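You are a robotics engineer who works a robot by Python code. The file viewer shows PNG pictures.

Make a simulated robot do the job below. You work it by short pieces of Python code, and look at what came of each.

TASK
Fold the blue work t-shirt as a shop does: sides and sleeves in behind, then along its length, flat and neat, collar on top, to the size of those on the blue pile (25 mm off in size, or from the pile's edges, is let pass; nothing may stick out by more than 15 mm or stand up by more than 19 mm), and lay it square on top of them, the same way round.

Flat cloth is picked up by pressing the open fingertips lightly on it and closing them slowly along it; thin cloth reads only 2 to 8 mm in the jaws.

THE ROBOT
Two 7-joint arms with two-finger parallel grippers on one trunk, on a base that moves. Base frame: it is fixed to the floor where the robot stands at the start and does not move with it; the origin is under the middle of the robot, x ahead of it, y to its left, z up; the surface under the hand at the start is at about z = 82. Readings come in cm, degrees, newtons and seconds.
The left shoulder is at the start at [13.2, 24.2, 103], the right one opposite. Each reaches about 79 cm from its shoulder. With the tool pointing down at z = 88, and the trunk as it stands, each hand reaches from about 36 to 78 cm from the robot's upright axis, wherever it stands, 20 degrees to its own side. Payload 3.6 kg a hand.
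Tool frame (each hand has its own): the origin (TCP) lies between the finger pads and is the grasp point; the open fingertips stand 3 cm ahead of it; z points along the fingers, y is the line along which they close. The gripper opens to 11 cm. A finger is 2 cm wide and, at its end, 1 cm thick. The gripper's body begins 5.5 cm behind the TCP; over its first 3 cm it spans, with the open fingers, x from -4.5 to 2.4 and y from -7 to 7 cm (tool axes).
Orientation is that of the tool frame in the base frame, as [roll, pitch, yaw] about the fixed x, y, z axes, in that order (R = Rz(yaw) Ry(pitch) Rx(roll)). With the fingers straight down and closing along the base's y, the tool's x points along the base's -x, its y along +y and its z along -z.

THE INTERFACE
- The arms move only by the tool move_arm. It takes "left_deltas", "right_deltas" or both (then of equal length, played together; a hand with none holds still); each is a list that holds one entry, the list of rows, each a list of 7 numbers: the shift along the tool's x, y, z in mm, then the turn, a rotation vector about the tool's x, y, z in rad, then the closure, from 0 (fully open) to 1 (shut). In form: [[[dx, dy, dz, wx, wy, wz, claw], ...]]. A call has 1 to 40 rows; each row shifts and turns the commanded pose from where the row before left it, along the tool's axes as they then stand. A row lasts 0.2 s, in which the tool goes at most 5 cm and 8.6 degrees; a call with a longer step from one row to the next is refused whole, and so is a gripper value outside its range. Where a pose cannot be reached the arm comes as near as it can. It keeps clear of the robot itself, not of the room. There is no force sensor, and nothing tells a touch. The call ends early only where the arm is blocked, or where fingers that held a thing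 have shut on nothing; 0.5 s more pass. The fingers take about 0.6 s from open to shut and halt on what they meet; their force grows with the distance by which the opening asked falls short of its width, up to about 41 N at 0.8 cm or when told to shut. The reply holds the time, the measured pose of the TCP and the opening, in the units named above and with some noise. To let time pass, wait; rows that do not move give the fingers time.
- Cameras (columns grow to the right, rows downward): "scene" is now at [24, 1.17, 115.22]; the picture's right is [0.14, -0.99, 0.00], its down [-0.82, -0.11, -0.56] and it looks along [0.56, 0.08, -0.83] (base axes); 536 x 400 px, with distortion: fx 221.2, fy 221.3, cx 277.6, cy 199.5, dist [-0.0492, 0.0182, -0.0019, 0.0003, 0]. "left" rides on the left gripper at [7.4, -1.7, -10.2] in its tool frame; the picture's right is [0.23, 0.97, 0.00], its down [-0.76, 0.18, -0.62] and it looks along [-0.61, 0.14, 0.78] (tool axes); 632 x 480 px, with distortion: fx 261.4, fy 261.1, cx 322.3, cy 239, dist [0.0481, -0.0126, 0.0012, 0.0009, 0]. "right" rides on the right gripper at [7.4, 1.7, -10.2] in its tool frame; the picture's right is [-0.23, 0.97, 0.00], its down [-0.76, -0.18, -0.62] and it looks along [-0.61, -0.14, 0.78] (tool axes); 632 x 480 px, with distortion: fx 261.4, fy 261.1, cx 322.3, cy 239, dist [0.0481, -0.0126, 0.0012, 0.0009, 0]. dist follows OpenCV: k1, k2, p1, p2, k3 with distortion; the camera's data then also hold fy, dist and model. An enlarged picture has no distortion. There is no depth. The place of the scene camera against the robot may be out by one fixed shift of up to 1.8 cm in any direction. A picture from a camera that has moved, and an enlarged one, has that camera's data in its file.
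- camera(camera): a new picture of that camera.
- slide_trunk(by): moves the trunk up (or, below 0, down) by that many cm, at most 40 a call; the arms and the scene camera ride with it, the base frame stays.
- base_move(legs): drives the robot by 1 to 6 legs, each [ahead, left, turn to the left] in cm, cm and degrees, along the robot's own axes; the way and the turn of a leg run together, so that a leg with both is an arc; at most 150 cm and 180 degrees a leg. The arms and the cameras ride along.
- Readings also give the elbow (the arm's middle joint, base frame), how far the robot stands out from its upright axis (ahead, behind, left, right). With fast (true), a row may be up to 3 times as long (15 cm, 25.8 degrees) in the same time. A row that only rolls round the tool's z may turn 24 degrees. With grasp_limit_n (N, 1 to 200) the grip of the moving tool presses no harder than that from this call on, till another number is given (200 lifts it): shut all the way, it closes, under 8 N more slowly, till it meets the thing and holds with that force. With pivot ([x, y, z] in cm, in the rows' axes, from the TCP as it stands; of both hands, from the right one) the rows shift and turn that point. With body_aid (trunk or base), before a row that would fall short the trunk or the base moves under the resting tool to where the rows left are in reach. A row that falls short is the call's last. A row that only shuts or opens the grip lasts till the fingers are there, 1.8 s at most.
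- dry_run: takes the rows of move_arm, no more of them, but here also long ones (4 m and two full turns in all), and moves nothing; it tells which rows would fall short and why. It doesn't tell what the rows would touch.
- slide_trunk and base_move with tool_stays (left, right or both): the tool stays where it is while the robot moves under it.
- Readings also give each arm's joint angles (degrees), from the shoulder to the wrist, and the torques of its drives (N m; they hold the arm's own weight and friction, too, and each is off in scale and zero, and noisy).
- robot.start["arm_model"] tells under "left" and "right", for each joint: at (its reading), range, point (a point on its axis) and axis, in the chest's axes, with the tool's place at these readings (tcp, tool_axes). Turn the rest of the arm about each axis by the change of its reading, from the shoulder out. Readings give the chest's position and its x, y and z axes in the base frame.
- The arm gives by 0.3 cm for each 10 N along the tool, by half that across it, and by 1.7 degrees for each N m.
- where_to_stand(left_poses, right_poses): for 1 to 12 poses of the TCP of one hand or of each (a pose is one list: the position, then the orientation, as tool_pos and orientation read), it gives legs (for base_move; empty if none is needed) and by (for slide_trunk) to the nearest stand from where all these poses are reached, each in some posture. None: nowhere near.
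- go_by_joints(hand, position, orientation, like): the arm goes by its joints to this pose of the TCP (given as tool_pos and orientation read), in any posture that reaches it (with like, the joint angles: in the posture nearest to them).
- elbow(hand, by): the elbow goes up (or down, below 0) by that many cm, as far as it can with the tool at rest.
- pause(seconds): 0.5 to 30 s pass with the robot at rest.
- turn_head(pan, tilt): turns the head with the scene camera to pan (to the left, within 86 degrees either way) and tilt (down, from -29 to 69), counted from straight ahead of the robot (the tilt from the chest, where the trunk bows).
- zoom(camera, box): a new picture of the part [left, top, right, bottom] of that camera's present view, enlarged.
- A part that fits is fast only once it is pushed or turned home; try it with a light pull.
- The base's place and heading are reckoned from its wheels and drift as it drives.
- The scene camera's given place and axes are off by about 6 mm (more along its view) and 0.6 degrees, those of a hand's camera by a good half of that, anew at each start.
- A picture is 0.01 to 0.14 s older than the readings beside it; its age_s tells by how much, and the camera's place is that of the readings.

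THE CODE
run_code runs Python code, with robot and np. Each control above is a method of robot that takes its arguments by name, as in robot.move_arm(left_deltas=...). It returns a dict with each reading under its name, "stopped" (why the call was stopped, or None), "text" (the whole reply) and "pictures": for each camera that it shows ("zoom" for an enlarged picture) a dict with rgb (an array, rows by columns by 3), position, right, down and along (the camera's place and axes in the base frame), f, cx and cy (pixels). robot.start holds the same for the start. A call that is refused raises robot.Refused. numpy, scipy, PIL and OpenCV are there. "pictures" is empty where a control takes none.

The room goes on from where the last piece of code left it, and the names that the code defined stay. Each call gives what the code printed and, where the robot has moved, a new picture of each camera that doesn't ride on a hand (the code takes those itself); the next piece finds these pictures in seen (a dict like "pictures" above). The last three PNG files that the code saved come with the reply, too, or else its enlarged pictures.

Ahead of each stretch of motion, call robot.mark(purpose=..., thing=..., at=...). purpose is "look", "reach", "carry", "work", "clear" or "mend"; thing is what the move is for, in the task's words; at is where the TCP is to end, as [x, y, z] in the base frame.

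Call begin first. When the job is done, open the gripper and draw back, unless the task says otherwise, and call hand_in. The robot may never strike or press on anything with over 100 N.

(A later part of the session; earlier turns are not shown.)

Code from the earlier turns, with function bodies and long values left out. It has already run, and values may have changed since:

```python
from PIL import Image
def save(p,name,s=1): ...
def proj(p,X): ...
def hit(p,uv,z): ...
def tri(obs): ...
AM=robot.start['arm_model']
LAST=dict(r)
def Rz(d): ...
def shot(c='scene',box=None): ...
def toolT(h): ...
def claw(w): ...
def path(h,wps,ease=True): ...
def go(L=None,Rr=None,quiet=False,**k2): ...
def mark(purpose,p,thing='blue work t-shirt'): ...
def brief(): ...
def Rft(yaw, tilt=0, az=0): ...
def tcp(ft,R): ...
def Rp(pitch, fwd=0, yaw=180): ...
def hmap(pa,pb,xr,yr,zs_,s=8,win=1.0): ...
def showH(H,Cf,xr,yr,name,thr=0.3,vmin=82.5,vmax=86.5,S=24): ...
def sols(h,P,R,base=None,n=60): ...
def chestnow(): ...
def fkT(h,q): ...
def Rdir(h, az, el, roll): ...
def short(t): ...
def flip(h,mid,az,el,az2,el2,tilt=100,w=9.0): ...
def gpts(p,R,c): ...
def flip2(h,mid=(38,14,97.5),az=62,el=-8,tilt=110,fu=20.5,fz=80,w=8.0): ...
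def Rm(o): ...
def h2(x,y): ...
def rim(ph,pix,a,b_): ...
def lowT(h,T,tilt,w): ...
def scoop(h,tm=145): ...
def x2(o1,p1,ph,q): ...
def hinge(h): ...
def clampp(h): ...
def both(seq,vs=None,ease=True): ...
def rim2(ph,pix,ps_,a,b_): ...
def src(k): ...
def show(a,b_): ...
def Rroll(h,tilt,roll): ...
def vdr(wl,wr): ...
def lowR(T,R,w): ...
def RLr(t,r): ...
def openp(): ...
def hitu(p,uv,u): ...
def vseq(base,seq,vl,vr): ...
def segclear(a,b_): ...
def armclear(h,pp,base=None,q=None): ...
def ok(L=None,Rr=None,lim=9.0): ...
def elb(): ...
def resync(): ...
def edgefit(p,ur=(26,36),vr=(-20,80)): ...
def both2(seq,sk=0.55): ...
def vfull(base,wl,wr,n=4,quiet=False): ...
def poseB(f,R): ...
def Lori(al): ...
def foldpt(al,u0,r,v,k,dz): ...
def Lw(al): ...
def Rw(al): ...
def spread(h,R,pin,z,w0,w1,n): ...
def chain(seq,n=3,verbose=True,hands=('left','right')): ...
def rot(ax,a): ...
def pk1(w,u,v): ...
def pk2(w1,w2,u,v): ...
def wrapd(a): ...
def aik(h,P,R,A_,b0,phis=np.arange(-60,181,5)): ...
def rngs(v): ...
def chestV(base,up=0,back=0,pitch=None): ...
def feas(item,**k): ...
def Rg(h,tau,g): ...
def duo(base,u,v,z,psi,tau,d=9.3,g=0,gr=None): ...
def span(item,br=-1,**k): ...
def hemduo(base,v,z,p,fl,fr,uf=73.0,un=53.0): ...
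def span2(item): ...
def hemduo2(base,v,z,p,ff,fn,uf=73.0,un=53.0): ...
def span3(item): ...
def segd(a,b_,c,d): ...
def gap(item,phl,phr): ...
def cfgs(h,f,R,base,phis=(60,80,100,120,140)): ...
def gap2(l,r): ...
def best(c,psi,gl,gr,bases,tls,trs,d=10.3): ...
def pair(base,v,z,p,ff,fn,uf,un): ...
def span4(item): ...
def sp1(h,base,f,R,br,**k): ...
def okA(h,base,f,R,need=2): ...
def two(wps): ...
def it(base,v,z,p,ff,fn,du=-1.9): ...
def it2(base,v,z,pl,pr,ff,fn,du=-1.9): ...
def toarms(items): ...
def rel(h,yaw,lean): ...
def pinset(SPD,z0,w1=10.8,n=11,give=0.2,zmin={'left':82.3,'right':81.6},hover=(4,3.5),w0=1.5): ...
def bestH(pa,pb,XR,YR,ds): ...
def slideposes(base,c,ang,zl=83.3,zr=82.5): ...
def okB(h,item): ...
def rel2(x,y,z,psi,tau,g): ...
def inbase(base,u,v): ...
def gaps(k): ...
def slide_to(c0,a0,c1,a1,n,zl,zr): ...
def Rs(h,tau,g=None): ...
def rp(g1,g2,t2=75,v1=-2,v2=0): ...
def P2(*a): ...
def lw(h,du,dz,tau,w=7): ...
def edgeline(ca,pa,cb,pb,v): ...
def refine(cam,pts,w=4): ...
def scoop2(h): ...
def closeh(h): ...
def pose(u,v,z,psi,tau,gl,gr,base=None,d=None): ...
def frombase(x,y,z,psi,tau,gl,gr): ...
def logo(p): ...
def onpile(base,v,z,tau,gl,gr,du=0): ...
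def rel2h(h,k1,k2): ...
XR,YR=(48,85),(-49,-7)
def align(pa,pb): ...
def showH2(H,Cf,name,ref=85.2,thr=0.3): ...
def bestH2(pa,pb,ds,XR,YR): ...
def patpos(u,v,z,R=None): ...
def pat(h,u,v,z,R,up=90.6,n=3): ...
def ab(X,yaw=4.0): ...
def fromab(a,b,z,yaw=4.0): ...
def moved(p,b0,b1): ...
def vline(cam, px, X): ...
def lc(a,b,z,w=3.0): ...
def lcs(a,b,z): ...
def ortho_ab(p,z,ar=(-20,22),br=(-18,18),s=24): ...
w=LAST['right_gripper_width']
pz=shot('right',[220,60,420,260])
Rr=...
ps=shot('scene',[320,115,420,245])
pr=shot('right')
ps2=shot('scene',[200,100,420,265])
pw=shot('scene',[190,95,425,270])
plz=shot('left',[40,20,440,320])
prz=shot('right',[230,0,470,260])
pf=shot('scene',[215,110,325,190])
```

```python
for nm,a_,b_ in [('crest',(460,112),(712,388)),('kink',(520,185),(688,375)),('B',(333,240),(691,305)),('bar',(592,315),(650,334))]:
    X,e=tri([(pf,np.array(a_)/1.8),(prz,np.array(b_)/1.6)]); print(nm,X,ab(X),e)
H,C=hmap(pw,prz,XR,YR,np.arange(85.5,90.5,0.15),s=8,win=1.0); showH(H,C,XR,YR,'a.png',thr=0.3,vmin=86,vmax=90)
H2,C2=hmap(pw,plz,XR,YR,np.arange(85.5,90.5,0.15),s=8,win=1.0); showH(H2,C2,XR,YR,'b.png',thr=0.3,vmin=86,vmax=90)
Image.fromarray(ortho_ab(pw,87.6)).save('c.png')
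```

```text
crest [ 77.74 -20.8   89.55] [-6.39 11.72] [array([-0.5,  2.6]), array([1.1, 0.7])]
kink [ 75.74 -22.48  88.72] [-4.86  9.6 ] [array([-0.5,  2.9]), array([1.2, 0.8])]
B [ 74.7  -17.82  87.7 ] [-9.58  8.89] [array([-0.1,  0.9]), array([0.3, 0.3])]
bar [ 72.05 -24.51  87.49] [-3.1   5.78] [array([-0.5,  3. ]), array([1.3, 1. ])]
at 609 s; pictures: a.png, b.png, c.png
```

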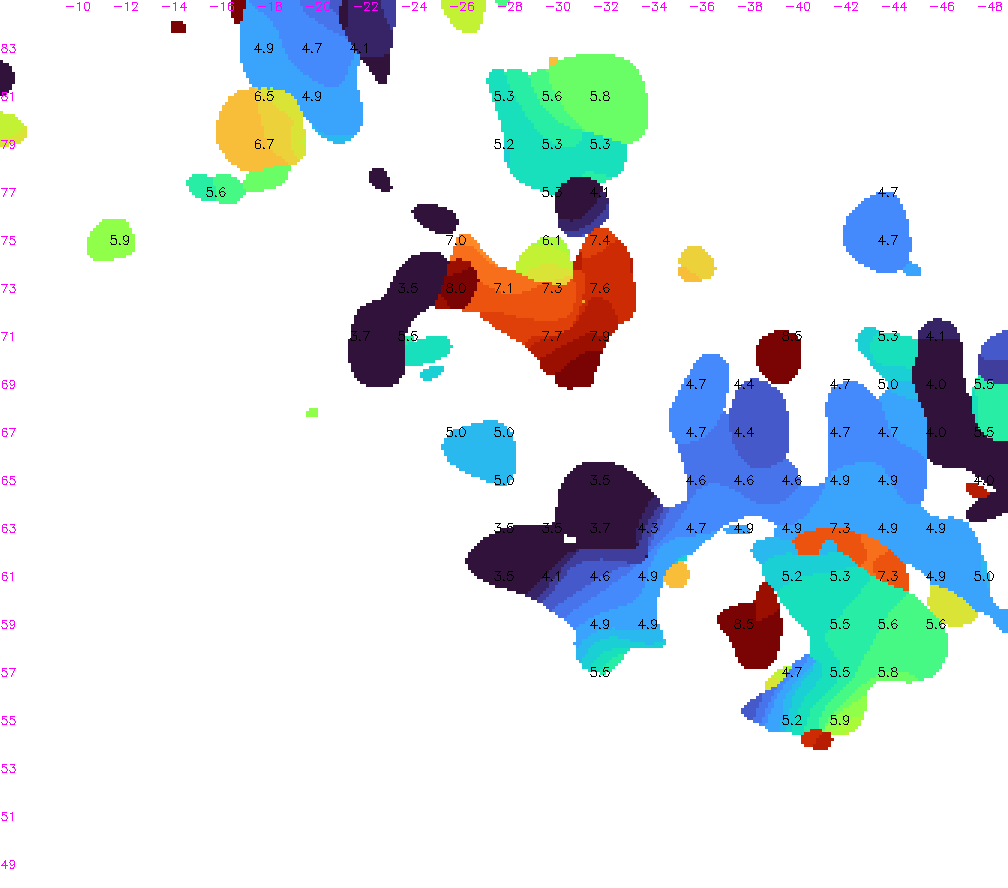

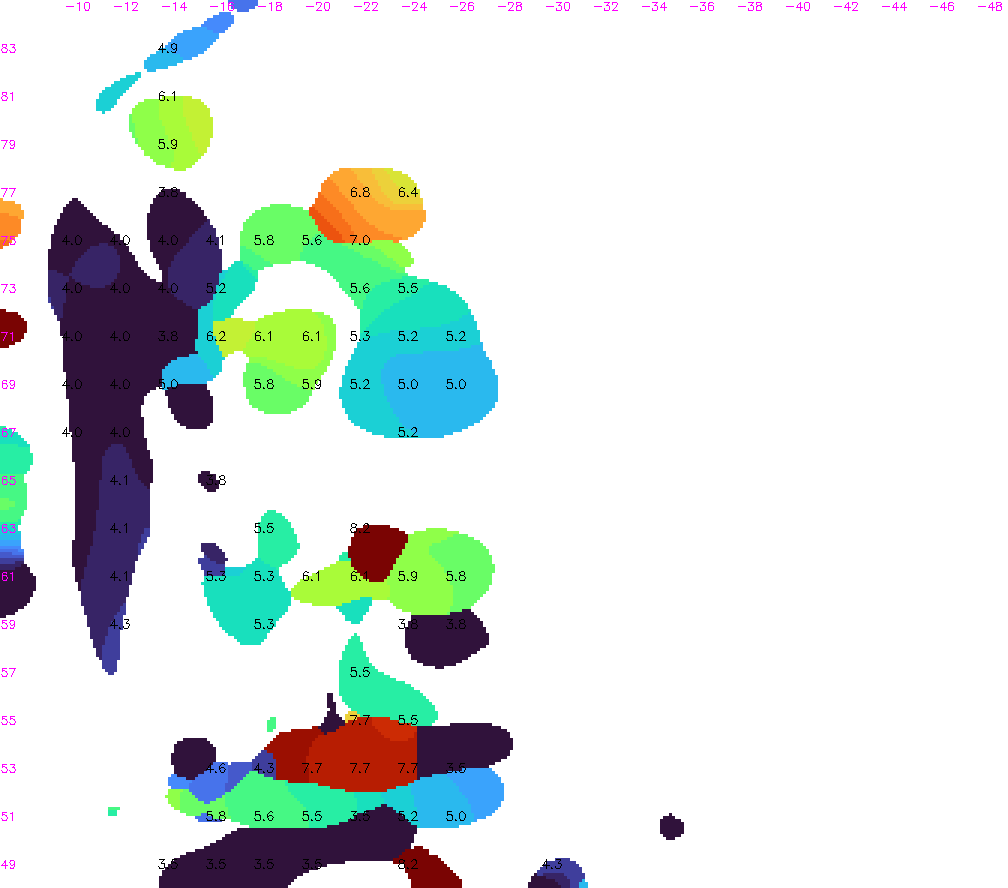

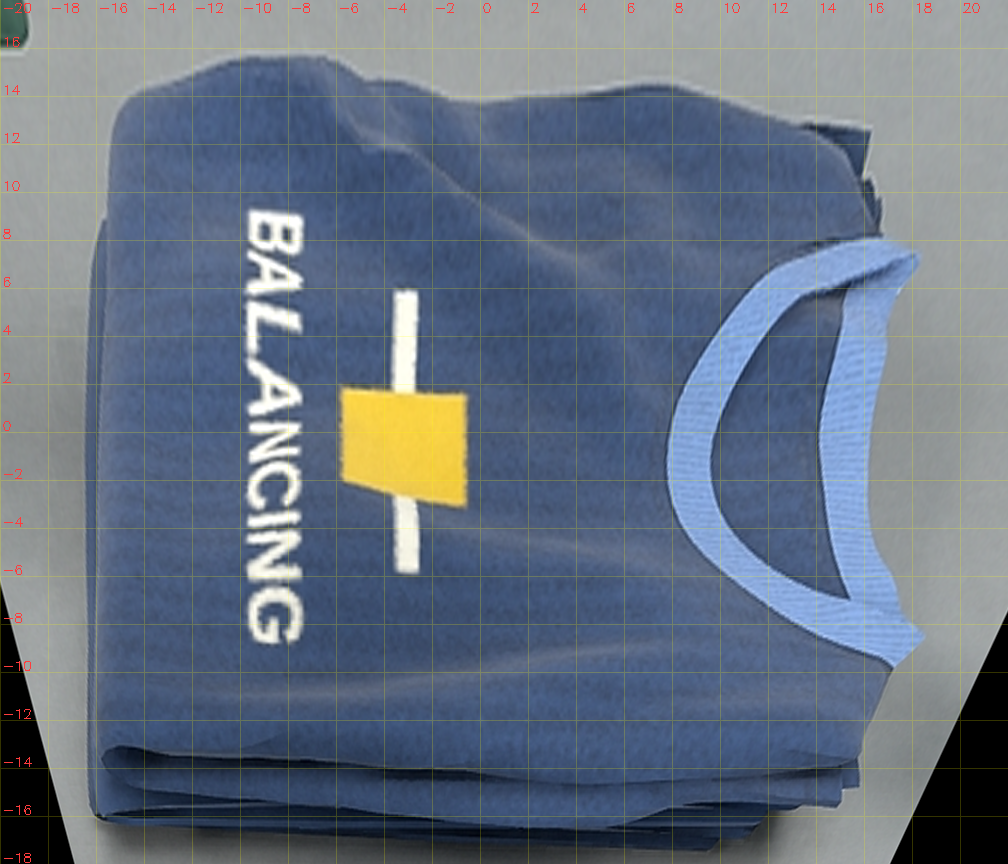

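```python
X,e=tri([(ps,np.array((447,126))/1.5),(prz,np.array((503,735))/1.6)]); print('far tip',X,ab(X),e)
X,e=tri([(ps,np.array((586,362))/1.5),(prz,np.array((332,461))/1.6)]); print('near tip',X,ab(X),e)
RC=Rz(4-4)@Rp(-61,8,0)
Rr=path('right',[(4,*lc(23.0,2.0,88.8,2.5)),(4,*lc(20.8,7.0,87.0,2.2))])
if ok(None,Rr,lim=10.3):
    mark('reach',Rr[-1][0]); go(None,Rr); elb()
    ps=shot('scene',[335,110,425,180]); pz=shot('right',[220,60,420,260])
    save(ps,'a.png',1.5); save(pz,'b.png',1.5)
```

```text
far tip [ 75.11 -45.96  87.24] [18.52  7.34] [array([-0.7,  1.6]), array([1.5, 1. ])]
near tip [ 59.93 -47.73  86.8 ] [19.23 -7.93] [array([-0.1,  1.4]), array([1.8, 1.3])]
right arm axis clearance 9.7 end elbow [ 43.98 -70.45  91.71]
  TOO NEAR [14.  11.6 10.7 10.4 10.2 10.1  9.9  9.7]
at 609 s; pictures: scene
```

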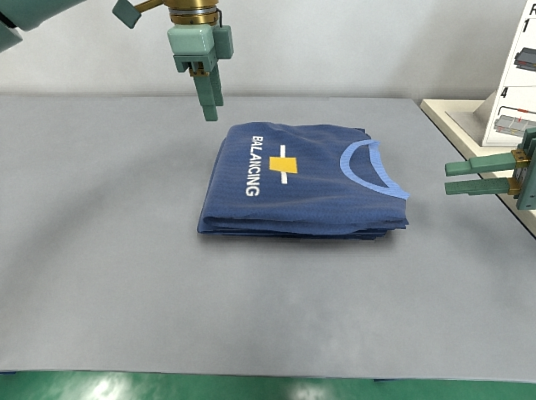

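```python
for tau,lean,yaw in [(-56,8,0),(-56,8,-10),(-52,8,0),(-52,8,-10),(-56,15,0),(-60,15,-10),(-50,15,0),(-58,0,-20),(-58,8,-20)]:
    RC=Rz(4+yaw)@Rp(tau,lean,0)
    Rr=path('right',[(5,*lc(23.0,2.0,89.5,2.5)),(4,*lc(20.8,7.0,87.0,2.2)),(4,*lc(17.5,7.3,86.8,2.2))])
    c,o=armclear('right',Rr); print(tau,lean,yaw,np.round(RC[:,2],2),np.round(RC[:,0],2),np.round(c,1),np.round(o[-1][2],1))
```

```text
-56 8 0 [ 0.08  0.83 -0.55] [-1.    0.05 -0.08] [14.7 12.4 11.5 11.3 11.5 11.4 11.2 11.  10.8 10.7 10.5 10.3 10.2] [ 45.9 -68.5  92.2]
-56 8 -10 [ 0.22  0.8  -0.55] [-0.97  0.22 -0.08] [15.5 13.2 12.1 11.6 11.4 11.1 10.6 10.2 10.   9.8  9.7  9.6  9.4] [ 43.8 -70.5  91.4]
-52 8 0 [ 0.08  0.79 -0.61] [-1.    0.04 -0.09] [14.8 12.6 11.8 11.8 12.1 12.  11.8 11.5 11.3 11.2 11.  10.9 10.7] [ 46.2 -68.4  92.7]
-52 8 -10 [ 0.22  0.76 -0.61] [-0.97  0.21 -0.09] [15.6 13.3 12.3 12.  12.  11.6 11.2 10.8 10.6 10.4 10.3 10.2 10.1] [ 44.3 -70.3  92.1]
-56 15 0 [ 0.2   0.82 -0.54] [-0.98  0.15 -0.14] [15.4 12.9 11.8 11.3 11.1 10.8 10.4 10.   9.8  9.6  9.5  9.3  9.2] [ 43.9 -70.2  91.2]
-60 15 -10 [ 0.34  0.8  -0.48] [-0.94  0.32 -0.13] [16.6 14.1 12.7 11.8 11.3 10.6 10.   9.4  9.1  9.   8.8  8.7  8.6] [ 41.5 -72.2  90.6]
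-50 15 0 [ 0.21  0.76 -0.62] [-0.98  0.13 -0.17] [15.4 13.1 12.2 11.8 11.8 11.5 11.1 10.7 10.5 10.4 10.2 10.1 10. ] [ 44.5 -70.   92. ]
-58 0 -20 [ 0.23  0.82 -0.53] [-0.96  0.28  0.  ] [15.7 13.3 12.2 11.6 11.4 11.1 10.6 10.2  9.9  9.8  9.6  9.5  9.4] [ 43.5 -70.8  91.4]
-58 8 -20 [ 0.37  0.77 -0.52] [-0.92  0.39 -0.07] [16.6 14.2 13.  12.2 11.8 11.2 10.5  9.9  9.6  9.5  9.3  9.2  9.1] [ 41.7 -72.4  91.1]
at 609 s; pictures: none, as the robot has not moved
```

```python
RC=Rz(4)@Rp(-57,3,0)
Rr=path('right',[(5,*lc(23.0,2.0,89.5,2.5)),(4,*lc(20.8,7.2,87.1,2.2))])
c,o=armclear('right',Rr+[lc(19,7.3,86.8,2.2),lc(17.5,7.3,86.8,2.2)]); print(np.round(c,1))
if ok(None,Rr,lim=10.3):
    mark('reach',Rr[-1][0]); go(None,Rr); elb()
    ps=shot('scene',[335,110,425,180]); pz=shot('right',[220,60,420,260])
    save(ps,'a.png',1.5); save(pz,'b.png',1.5)
```

```text
[14.4 12.1 11.4 11.4 11.9 12.1 12.1 12.  11.9 11.4 11. ]
right arm axis clearance 11.4 end elbow [ 46.99 -67.88  93.87]
left [ 69.96 -12.01  98.98] z [ 0.01 -0.   -1.  ] x [-0.06  1.   -0.  ] w 4.49 q [123.0, 17.5, -85.2, 65.8, 146.2, -130.4, 7.1] tq [24.11, 0.35, 5.7, -0.43]
right [ 75.08 -50.03  89.66] z [-0.01  0.84 -0.55] x [-1.   -0.02 -0.03] w 2.21 q [83.3, 41.7, -42.2, 60.1, 149.1, -110.1, 51.3] tq [15.48, 3.83, 5.17, 3.78]
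base [  7.99 -27.35   3.5 ] chest [ 19.14 -26.57 103.36] [0.929, -0.1905, -0.3172] trunk [-14.7, 61.6] stopped None t 610.8
left meas-cmd [-0.04 -0.01 -0.02] [-0.18 -0.31  0.1 ]
right meas-cmd [-0.03  0.14  0.01] [-0.24  0.03 -0.09]
elbows [ 48.47   6.21 110.7 ] [ 46.91 -68.34  94.19] [123.0, 17.5, -85.2, 65.8, 146.2, -130.4, 7.1] [83.3, 41.7, -42.2, 60.1, 149.1, -110.1, 51.3]
at 611 s; pictures: scene, a.png, b.png
```

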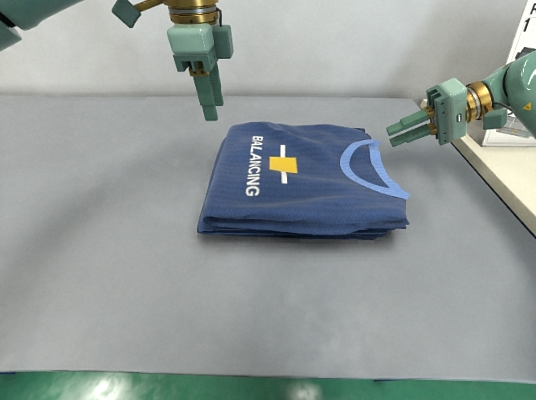

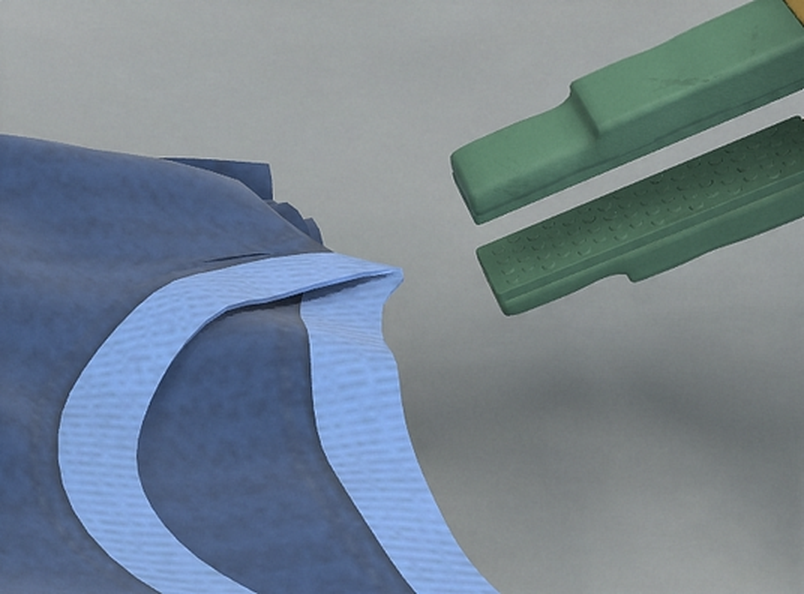

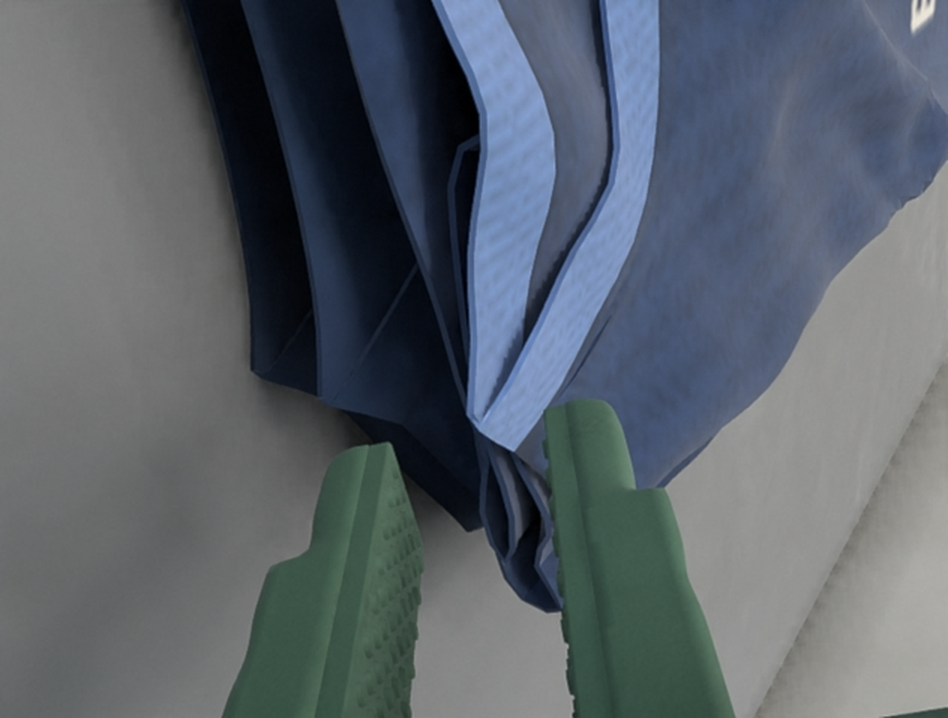

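```python
for nm,a_,b_ in [('tip',(403,270),(472,418)),('base',(332,252),(514,451)),('flap',(319,221),(505,560)),('hemc',(270,163),(557,611))]:
    X,e=tri([(ps,np.array(a_)/1.5),(pz,np.array(b_)/1.5)]); print(nm,X,ab(X),e)
for uv in [(460,147),(455,260),(466,370)]:
    print(uv,[np.round(ab(hit(pz,np.array(uv)/1.5,z)),2) for z in (86.2,86.6,87.0)])
p,R=toolT('right'); w=LAST['right_gripper_width']; up=R[:,1]*np.sign(R[2,1])
for s in (-1,1):
    for sx in (-1,1):
        Q=p+3*R[:,2]+s*up*w/2+sx*R[:,0]
        print(s,sx,np.round(Q,2),np.round(ab(Q),2),np.round(proj(ps,Q)*1.5),np.round(proj(pz,Q)*1.5))
```

```text
tip [ 74.82 -45.95  87.36] [18.48  7.04] [array([1.2, 7.9]), array([10.5,  6.1])]
base [ 76.23 -44.53  87.  ] [17.16  8.55] [array([0.6, 6.2]), array([7.4, 4.3])]
flap [ 78.63 -44.85  86.48] [17.66 10.93] [array([0.3, 5.5]), array([6.1, 3.6])]
hemc [ 80.72 -43.78  86.88] [16.74 13.09] [array([-0.1,  7.9]), array([8.1, 4.9])]
(460, 147) [array([15.97,  3.37]), array([16.5 ,  3.21]), array([17.04,  3.04])]
(455, 260) [array([16.81,  4.91]), array([17.31,  4.68]), array([17.81,  4.46])]
(466, 370) [array([17.26,  6.73]), array([17.74,  6.44]), array([18.23,  6.14])]
-1 -1 [ 76.11 -48.1   87.12] [20.72  8.18] [472. 265.] [421. 557.]
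-1 1 [ 74.11 -48.15  87.07] [20.63  6.18] [494. 311.] [387. 451.]
1 -1 [ 76.03 -46.89  88.97] [19.51  8.19] [452. 203.] [552. 531.]
1 1 [ 74.03 -46.94  88.91] [19.42  6.19] [475. 248.] [528. 421.]
at 611 s; pictures: none, as the robot has not moved
```

```python
X,e=tri([(ps,np.array((397,283))/1.5),(pz,np.array((471,426))/1.5)]); print(X,ab(X),e)
Rr=path('right',[(2,*lc(19.3,7.1,86.55,2.2)),(4,*lc(17.4,7.1,86.55,2.2))])
if ok(None,Rr,lim=10.3):
    mark('reach',Rr[-1][0]); go(None,Rr,quiet=True); brief(); elb()
    ps=shot('scene',[335,110,425,180]); pz=shot('right',[220,60,420,260])
    save(ps,'a.png',1.5); save(pz,'b.png',1.5)
```

```text
[ 74.93 -45.89  87.09] [18.43  7.16] [array([0.5, 3.5]), array([4.5, 2.6])]
right arm axis clearance 11.2 end elbow [ 47.04 -67.62  93.23]
l z=98.97 cmd=99.00 w=4.49 tq=[24.33, 0.56, 5.75, -0.29, 0.08, 0.21] | r z=89.07 cmd=89.10 w=2.21 tq=[15.77, 3.63, 5.46, 3.19, 0.79, 0.64]
elbows [ 48.47   6.21 110.7 ] [ 46.93 -67.73  93.2 ] [123.0, 17.5, -85.1, 65.8, 146.2, -130.4, 7.1] [81.3, 40.3, -42.3, 65.3, 145.0, -104.5, 52.4]
at 612 s; pictures: scene, a.png, b.png
```

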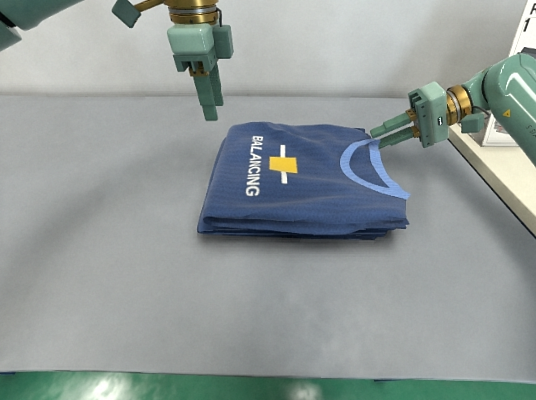

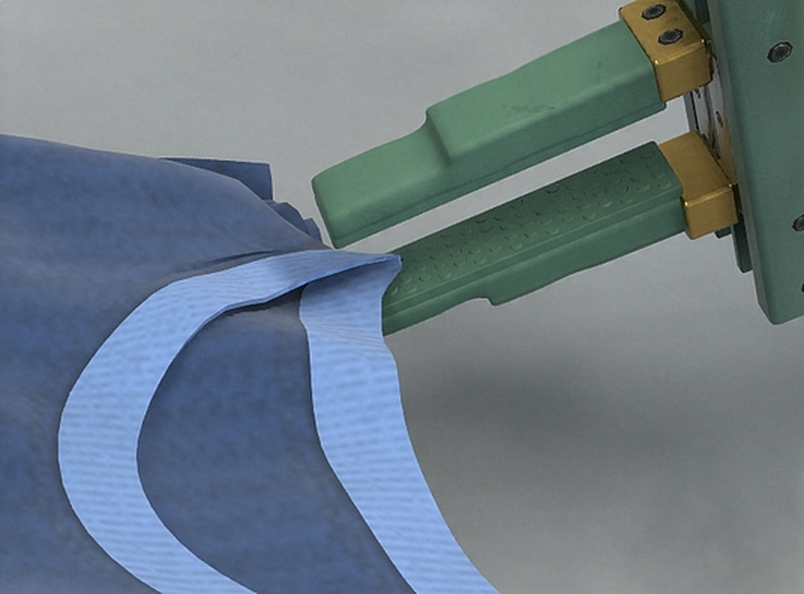

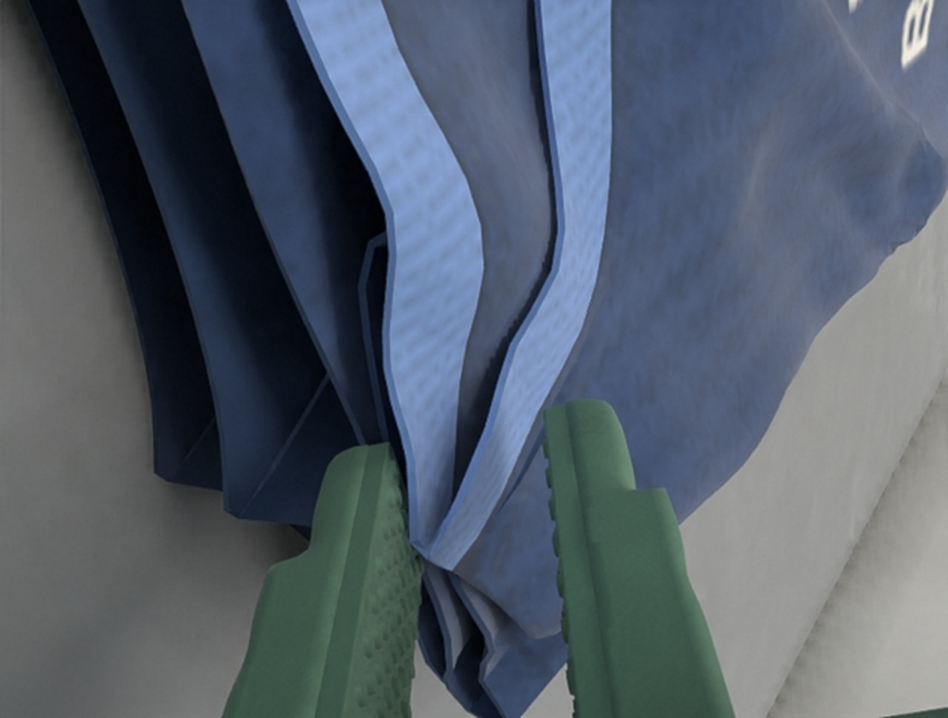

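```python
Rr=path('right',[(4,*lc(17.35,7.1,86.9,0.5)),(2,*lcs(17.35,7.1,87.0)),(1,None,None,None)])
if ok(None,Rr,lim=10.2):
    mark('work',Rr[-1][0]); go(None,Rr,quiet=True); brief()
w=LAST['right_gripper_width']
if 0.1<w<0.45:
    Rr=path('right',[(2,*lcs(17.65,7.3,87.4)),(4,*lcs(18.3,7.7,87.2))])
    if ok(None,Rr,lim=10.2):
        mark('work',Rr[-1][0]); go(None,Rr,quiet=True); brief(); elb()
ps=shot('scene',[335,110,425,180]); pz=shot('right',[220,60,420,260]); ps2=shot('scene',[200,100,420,265])
save(ps,'a.png',1.5); save(pz,'b.png',1.5); save(ps2,'c.png',2)
```

```text
right arm axis clearance 11.1 end elbow [ 46.95 -67.7   93.15]
l z=98.97 cmd=99.00 w=4.49 tq=[24.35, 0.23, 5.75, -0.29, 0.08, 0.21] | r z=88.72 cmd=88.74 w=0.21 tq=[16.2, 3.79, 5.18, 3.63, 0.8, 0.69]
right arm axis clearance 11.3 end elbow [ 47.37 -67.37  93.68]
l z=98.97 cmd=99.00 w=4.49 tq=[24.31, 0.33, 5.77, -0.3, 0.08, 0.21] | r z=88.92 cmd=88.94 w=0.21 tq=[16.25, 4.46, 5.49, 3.71, 0.71, 0.7]
elbows [ 48.47   6.21 110.7 ] [ 47.26 -67.41  93.7 ] [123.0, 17.5, -85.1, 65.8, 146.2, -130.4, 7.1] [82.6, 39.8, -42.4, 60.7, 146.5, -107.5, 50.9]
at 616 s; pictures: scene, a.png, b.png, c.png
```

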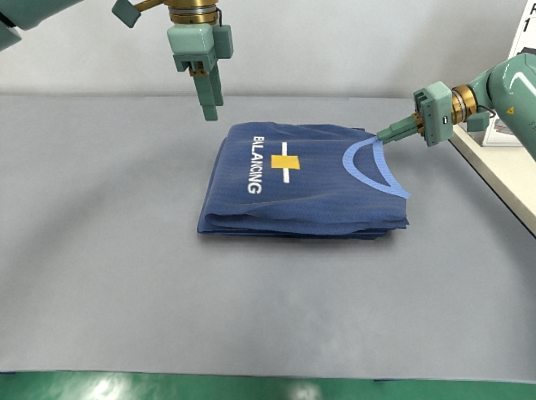

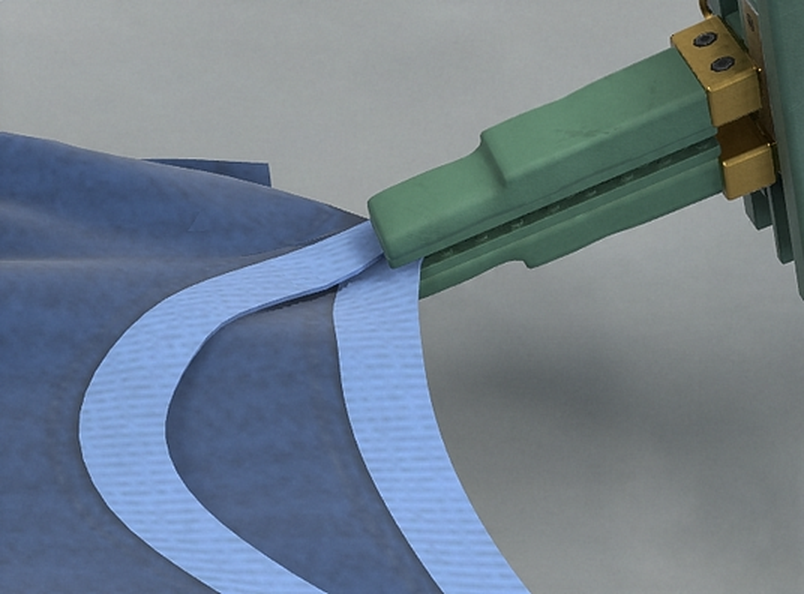

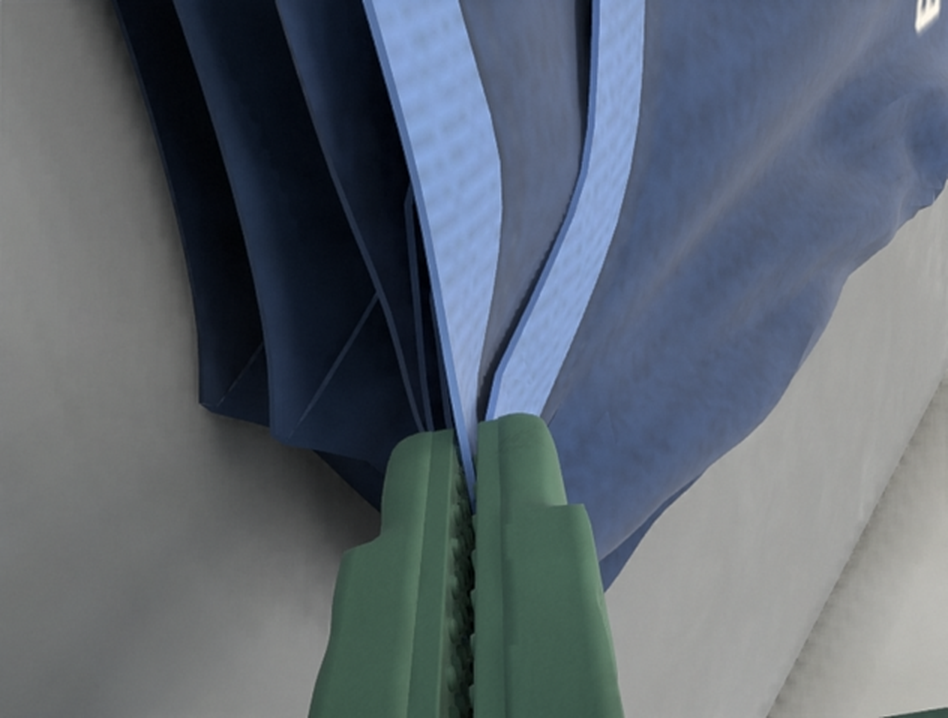

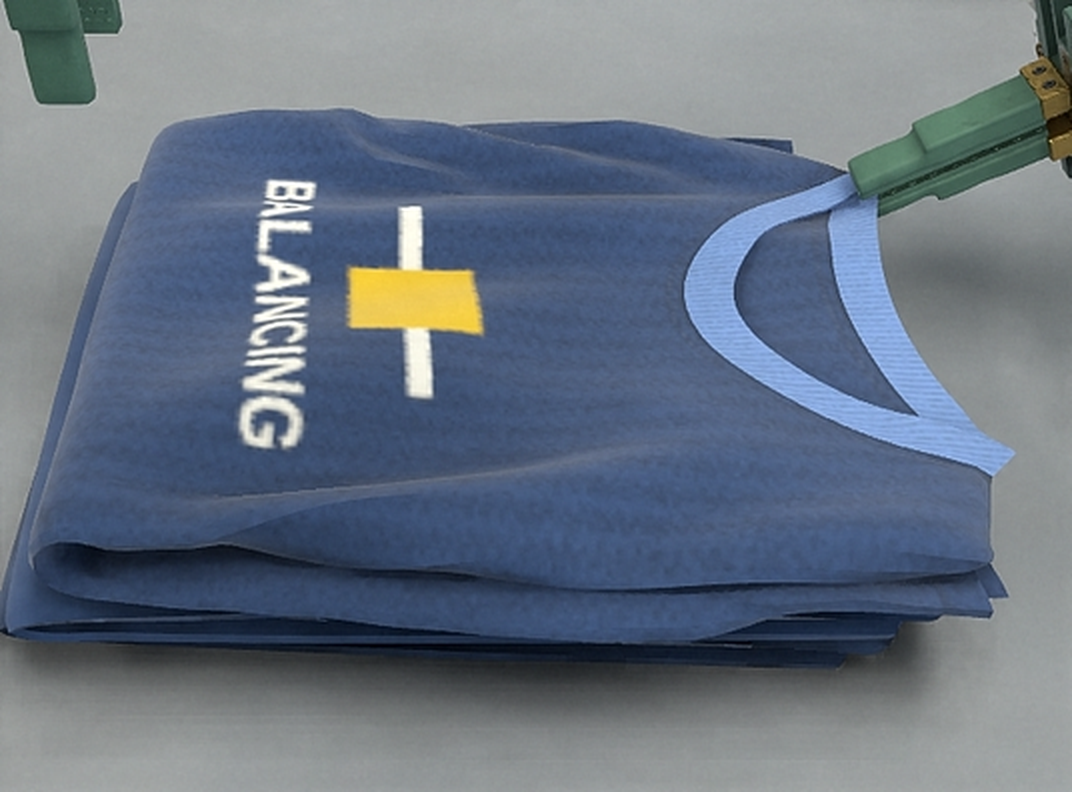

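```python
Rr=path('right',[(2,*lcs(18.25,7.65,86.8)),(3,*lc(18.25,7.65,86.65,2.0)),(4,*lc(21.4,7.6,86.9,2.5)),(4,*lc(23.5,4.0,90.5,3.0))])
if ok(None,Rr,lim=10.2):
    mark('clear',Rr[-1][0]); go(None,Rr,quiet=True); brief(); elb()
ps=shot('scene',[215,110,325,190]); prz=shot('right',[230,0,500,260]); ps2=shot('scene',[200,100,420,265])
save(ps,'a.png',1.8); save(prz,'b.png',1.6); save(ps2,'c.png',2)
```

```text
right arm axis clearance 11.5 end elbow [ 44.61 -71.56  95.43]
l z=98.96 cmd=99.00 w=4.49 tq=[24.44, 0.57, 5.63, -0.1, 0.06, 0.22] | r z=93.41 cmd=93.39 w=3.0 tq=[14.96, 3.7, 5.26, 2.48, 0.9, 0.58]
elbows [ 48.47   6.21 110.7 ] [ 44.41 -71.72  95.41] [122.9, 17.5, -85.1, 65.8, 146.2, -130.3, 7.1] [82.9, 49.7, -40.9, 69.5, 154.5, -111.5, 56.8]
at 619 s; pictures: scene, a.png, b.png, c.png
```

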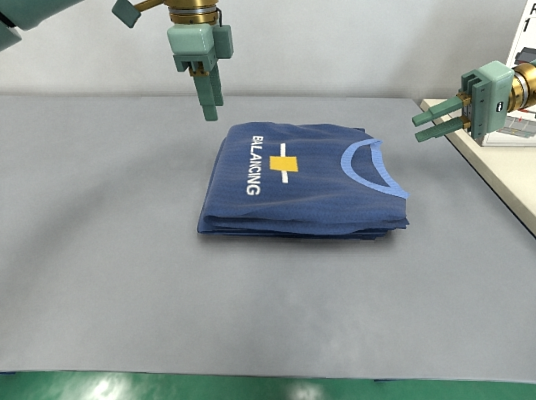

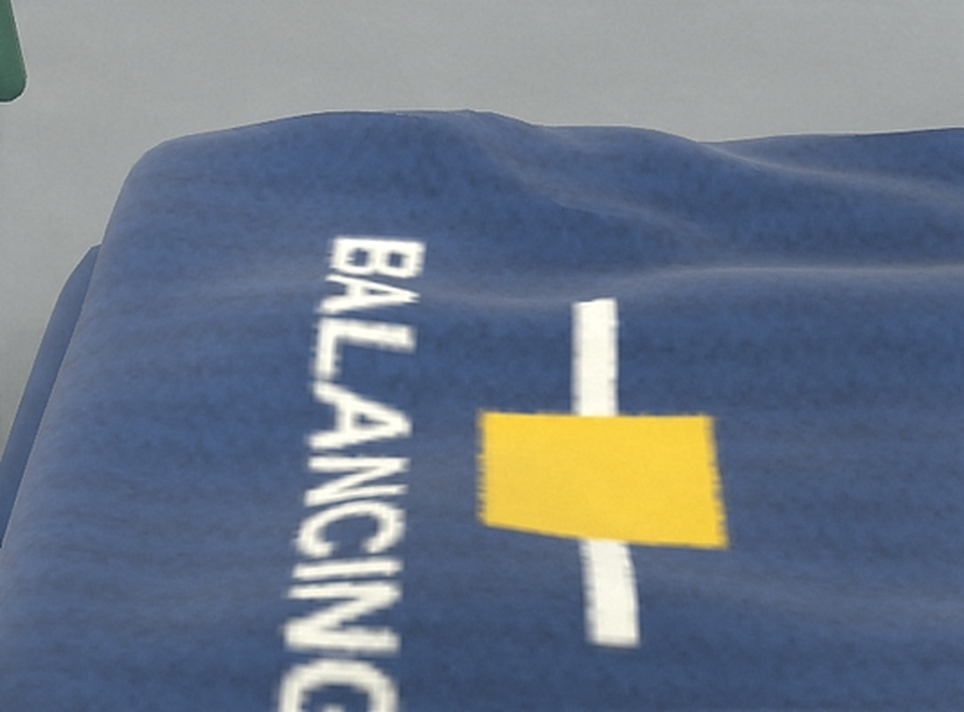

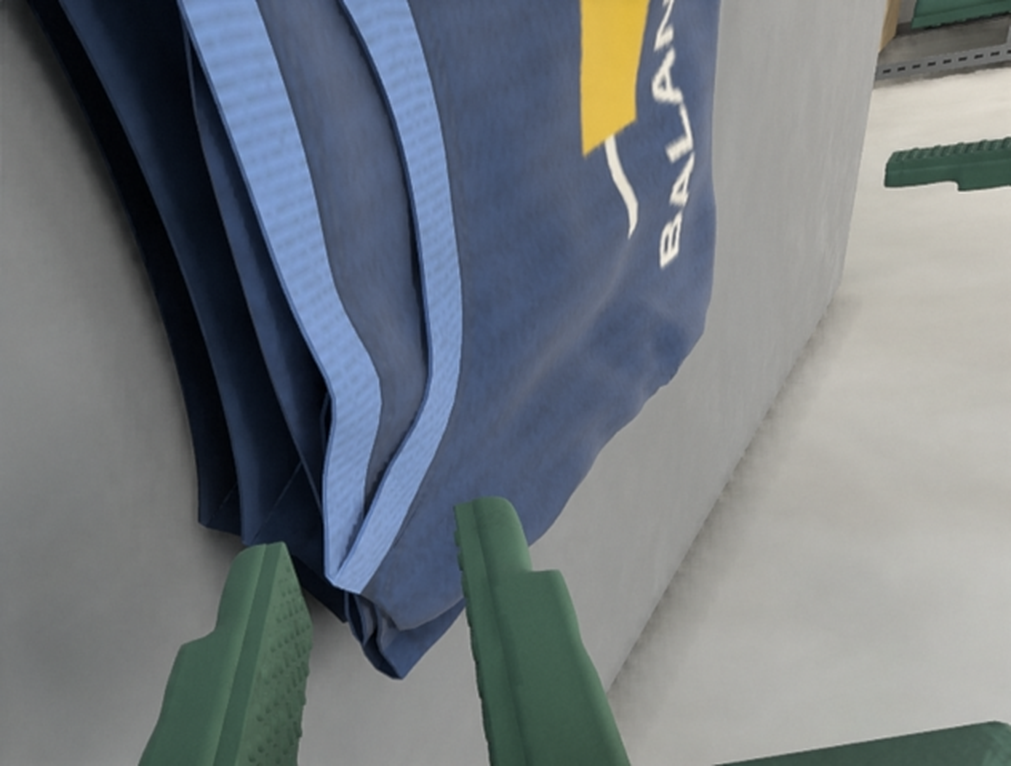

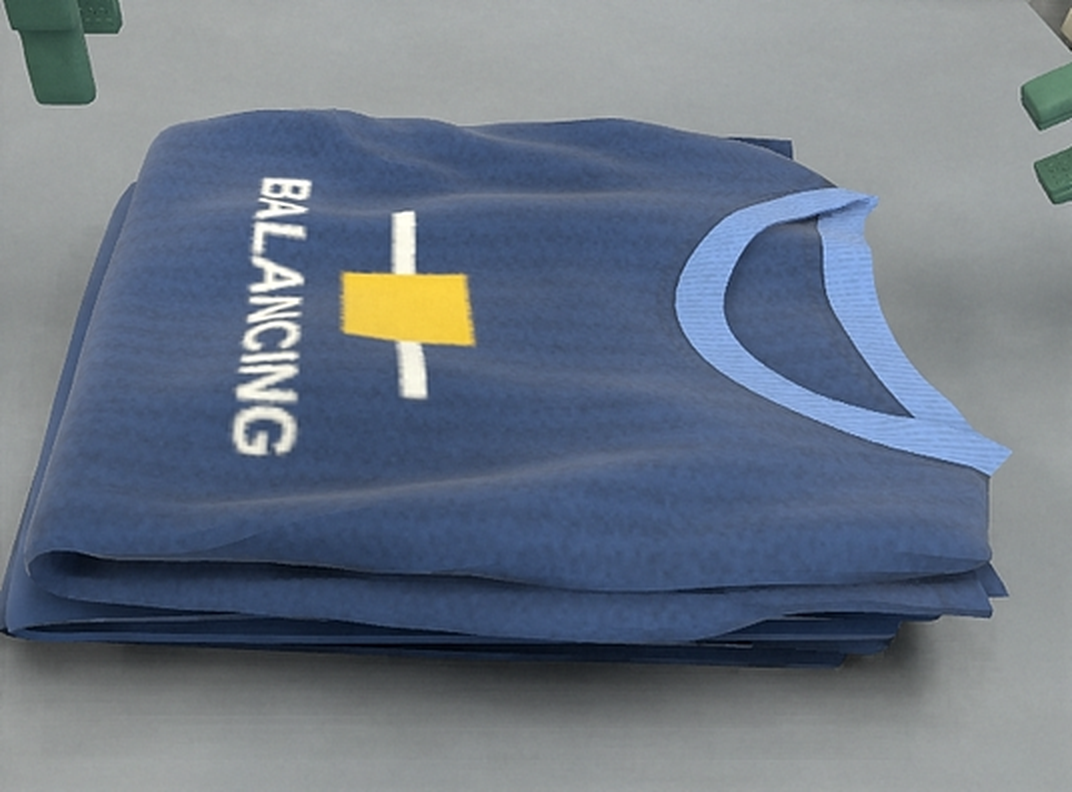

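```python
for nm,a_,b_ in [('crest',(475,111),(704,333)),('crest2',(350,112),(713,290)),('h2',(640,128),(668,383)),('B',(335,238),(675,256)),('bar',(596,300),(632,232))]:
    X,e=tri([(ps,np.array(a_)/1.8),(prz,np.array(b_)/1.6)]); print(nm,X,ab(X),e)
print(AM['left']['range'])
for yaw in (273.5,243.5,213.5,183.5,303.5,333.5):
    R=Rft(yaw); L=path('left',[(10,tcp([77.5,-20.5,92],R),R,claw(3)),(4,tcp([77.5,-20.5,86.8],R),R,None)])
    print(yaw,np.round(R[:,1],2),np.round(R[:,0],2),ok(L,None))
```

```text
crest [ 76.65 -21.32  90.12] [-5.95 10.59] [array([0.2, 3.4]), array([1.7, 0.9])]
crest2 [ 75.82 -18.33  89.98] [-8.99  9.97] [array([ 1.2, 12.8]), array([6.5, 3.1])]
h2 [ 77.32 -25.43  89.66] [-1.81 10.98] [array([-0. , -1.1]), array([-0.6, -0.3])]
B [ 74.22 -17.98  87.78] [-9.46  8.4 ] [array([0.7, 5.8]), array([2.9, 1.6])]
bar [ 71.73 -24.65  87.98] [-2.98  5.45] [array([0.7, 5.3]), array([3. , 1.8])]
[[-66.0, 170.0], [-23.0, 147.0], [-147.0, 147.0], [2.0, 144.0], [-164.0, 164.0], [-164.0, 164.0], [-172.0, 172.0]]
left hand would fall short: row 7, 8 (row 7: the arm is stretched; short by 1.0 cm and 0.0 degrees; the last pose is in reach with the trunk moved by -5.0 cm; with body_aid the robot looks for a place from which the rows are in reach)
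left arm axis clearance 19.8 end elbow [ 48.81 -12.04 107.51]
273.5 [1.   0.06 0.  ] [-0.06  1.    0.  ] False
left hand would fall short: row 6, 7, 8 (row 6: the arm is stretched; short by 0.4 cm and 1.0 degrees; the last pose is in reach with the trunk moved by -5.0 cm; with body_aid the robot looks for a place from which the rows are in reach)
left arm axis clearance 19.8 end elbow [ 48.81 -12.04 107.51]
243.5 [ 0.89 -0.45  0.  ] [0.45 0.89 0.  ] False
left hand would fall short: row 7, 8, 10 (row 7: the arm is stretched; short by 1.2 cm and 6.0 degrees; the last pose is in reach with the trunk moved by -5.0 cm; with body_aid the robot looks for a place from which the rows are in reach)
left arm axis clearance 19.8 end elbow [ 48.81 -12.04 107.51]
213.5 [ 0.55 -0.83  0.  ] [0.83 0.55 0.  ] False
left_deltas step too big 18.92183238739344 9.000000000000009 14
left hand would fall short: row 7, 8, 9, 10, 11, 12, 13, 14 (row 7: the arm is stretched; short by 1.3 cm and 9.0 degrees; the last pose is in reach with the trunk moved by -5.0 cm; with body_aid the robot looks for a place from which the rows are in reach)
left arm axis clearance 19.8 end elbow [ 48.81 -12.04 107.51]
183.5 [ 0.06 -1.    0.  ] [1.   0.06 0.  ] False
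left hand would fall short: row 6, 7, 8 (row 6: the arm is stretched; short by 0.4 cm and 1.0 degrees; the last pose is in reach with the trunk moved by -5.0 cm; with body_aid the robot looks for a place from which the rows are in reach)
left arm axis clearance 16.8 end elbow [ 49.48 -10.99 104.26]
303.5 [0.83 0.55 0.  ] [-0.55  0.83  0.  ] False
left hand would fall short: row 7, 8 (row 7: the arm is stretched; short by 1.2 cm and 6.0 degrees; the last pose is in reach with the trunk moved by -5.0 cm; with body_aid the robot looks for a place from which the rows are in reach)
left arm axis clearance 16.8 end elbow [ 49.48 -10.99 104.25]
333.5 [0.45 0.89 0.  ] [-0.89  0.45  0.  ] False
at 619 s; pictures: scene
```

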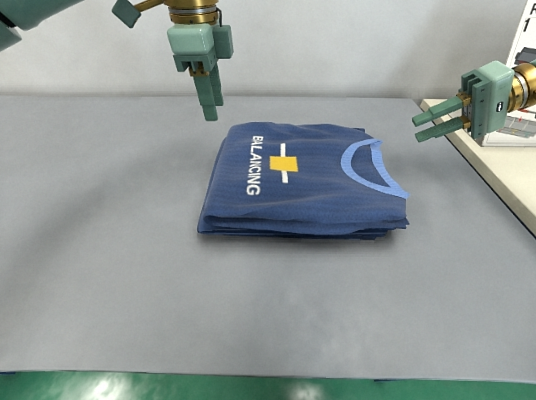

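```python
print(ps['position'],prz['position'])
for yaw,tilt in [(183.5,14),(183.5,20),(363.5,14)]:
    R=Rft(yaw,tilt,3.5); L=path('left',[(12,tcp([77.0,-21,93.5],R),R,claw(3.5)),(4,tcp([77.5,-21,86.8],R),R,None)])
    print(yaw,tilt,np.round(R[:,1],2),np.round(R[:,2],2),ok(L,None))
```

```text
[ 32.38 -25.89 114.77] [ 64.53 -60.53 100.24]
left arm axis clearance 15.3 end elbow [ 50.66  -3.38 100.9 ]
183.5 14 [ 0.06 -1.    0.  ] [ 0.24  0.01 -0.97] True
left arm axis clearance 14.7 end elbow [50.55 -1.54 99.5 ]
183.5 20 [ 0.06 -1.    0.  ] [ 0.34  0.02 -0.94] True
left arm axis clearance 20.6 end elbow [ 50.13  -2.61 108.9 ]
363.5 14 [-0.06  1.    0.  ] [ 0.24  0.01 -0.97] True
at 619 s; pictures: scene
```

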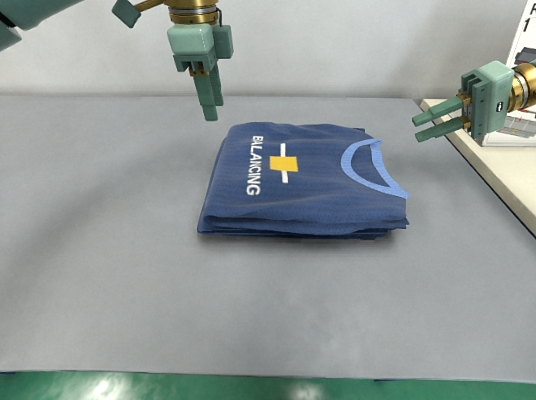

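```python
RP=Rft(183.5,14,3.5); L=path('left',[(12,tcp([77.0,-21,94.0],RP),RP,claw(4.0))])
if ok(L,None):
    mark('reach',L[-1][0]); go(L,None); elb()
pl=shot('left'); plz=shot('left',[120,40,520,340]); save(pl,'a.png',1.6); save(plz,'b.png',1.6); print(pl['position'])
```

```text
left arm axis clearance 18.4 end elbow [ 50.59  -4.52 104.83]
left [ 76.22 -21.1   96.95] z [ 0.25  0.01 -0.97] x [0.97 0.06 0.25] w 3.89 q [109.8, -2.5, -60.2, 50.0, 106.9, -129.8, -88.0] tq [24.84, 0.78, 4.35, 2.25]
right [ 72.03 -52.82  93.39] z [-0.    0.84 -0.55] x [-1.   -0.02 -0.03] w 3.0 q [82.9, 49.6, -41.0, 69.3, 154.6, -111.6, 56.8] tq [14.55, 4.02, 5.33, 2.95]
base [  7.99 -27.35   3.5 ] chest [ 19.14 -26.57 103.36] [0.929, -0.1905, -0.3173] trunk [-14.7, 61.6] stopped None t 621.6
left meas-cmd [-0.06 -0.05  0.04] [-0.18 -0.31 -0.15]
right meas-cmd [-0.06  0.05  0.  ] [-0.13 -0.17 -0.29]
elbows [ 50.61  -4.18 104.91] [ 44.41 -71.72  95.41] [109.8, -2.5, -60.2, 50.0, 106.9, -129.8, -88.0] [82.9, 49.6, -41.0, 69.3, 154.6, -111.6, 56.8]
[ 80.79 -19.02 108.7 ]
at 622 s; pictures: scene, a.png, b.png
```

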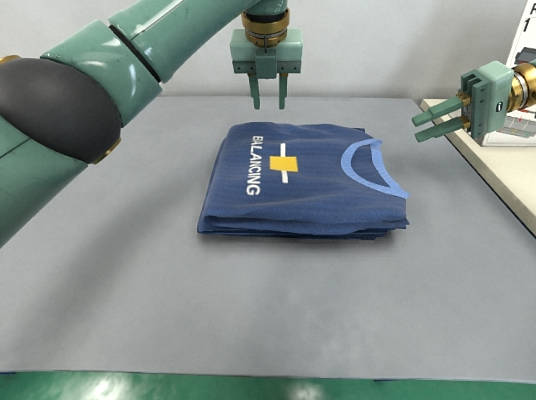

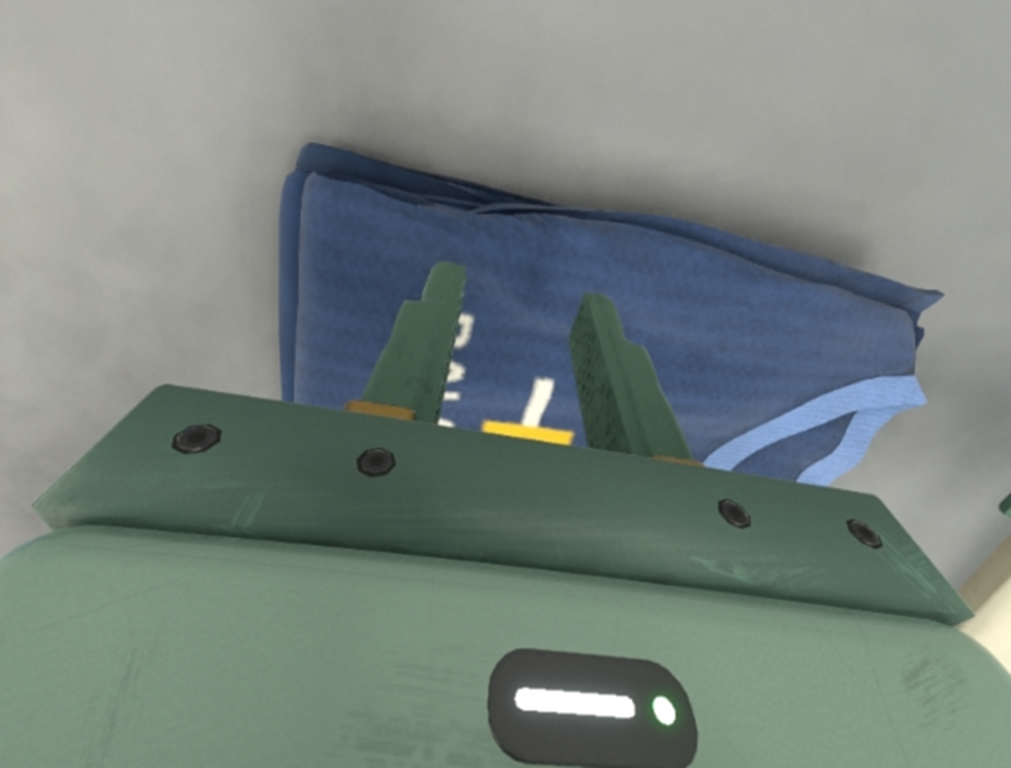

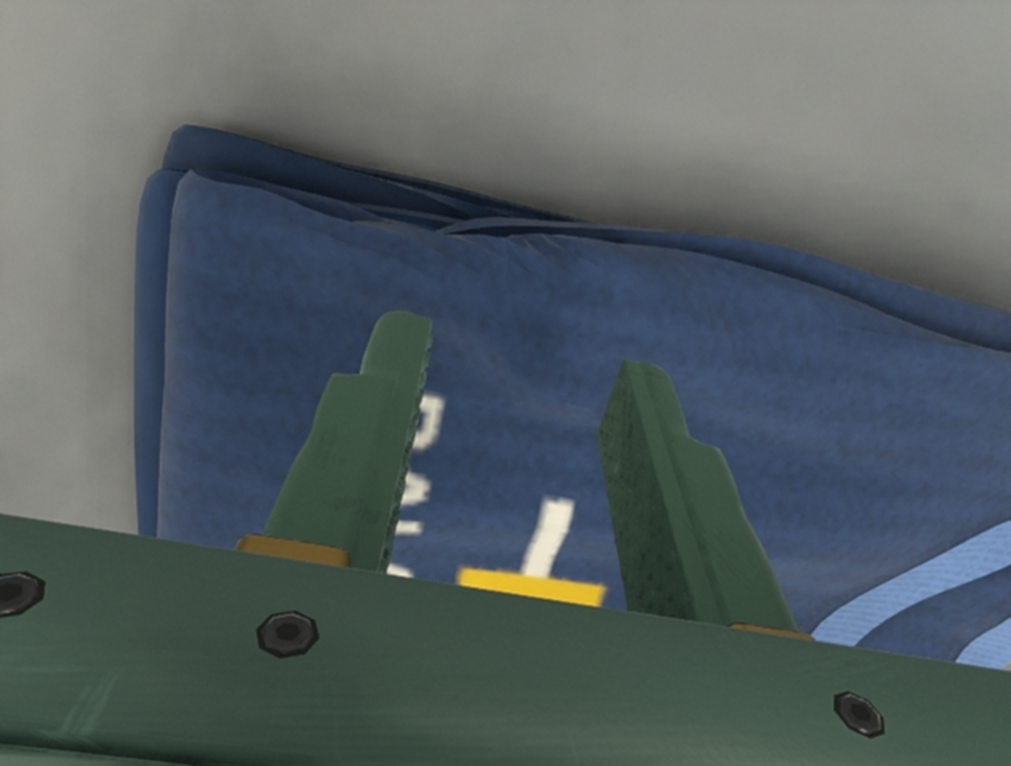

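```python
pw=shot('scene',[215,105,395,200]); plw=shot('left',[160,70,600,330]); plzz=shot('left',[250,100,390,190])
xr,yr=(68,86),(-48,-8)
H,C=hmap(pw,plw,xr,yr,np.arange(85.8,91,0.15),s=10,win=0.9); showH(H,C,xr,yr,'h.png',thr=0.22,vmin=86,vmax=90.5)
o=ortho_ab(plw,88.0,br=(2,20)); o2=ortho_ab(pw,88.0,br=(2,20))
Image.fromarray(np.vstack([o,o2])).save('a.png'); save(plzz,'b.png',1.6)
```

```text
at 622 s; pictures: h.png, a.png, b.png
```

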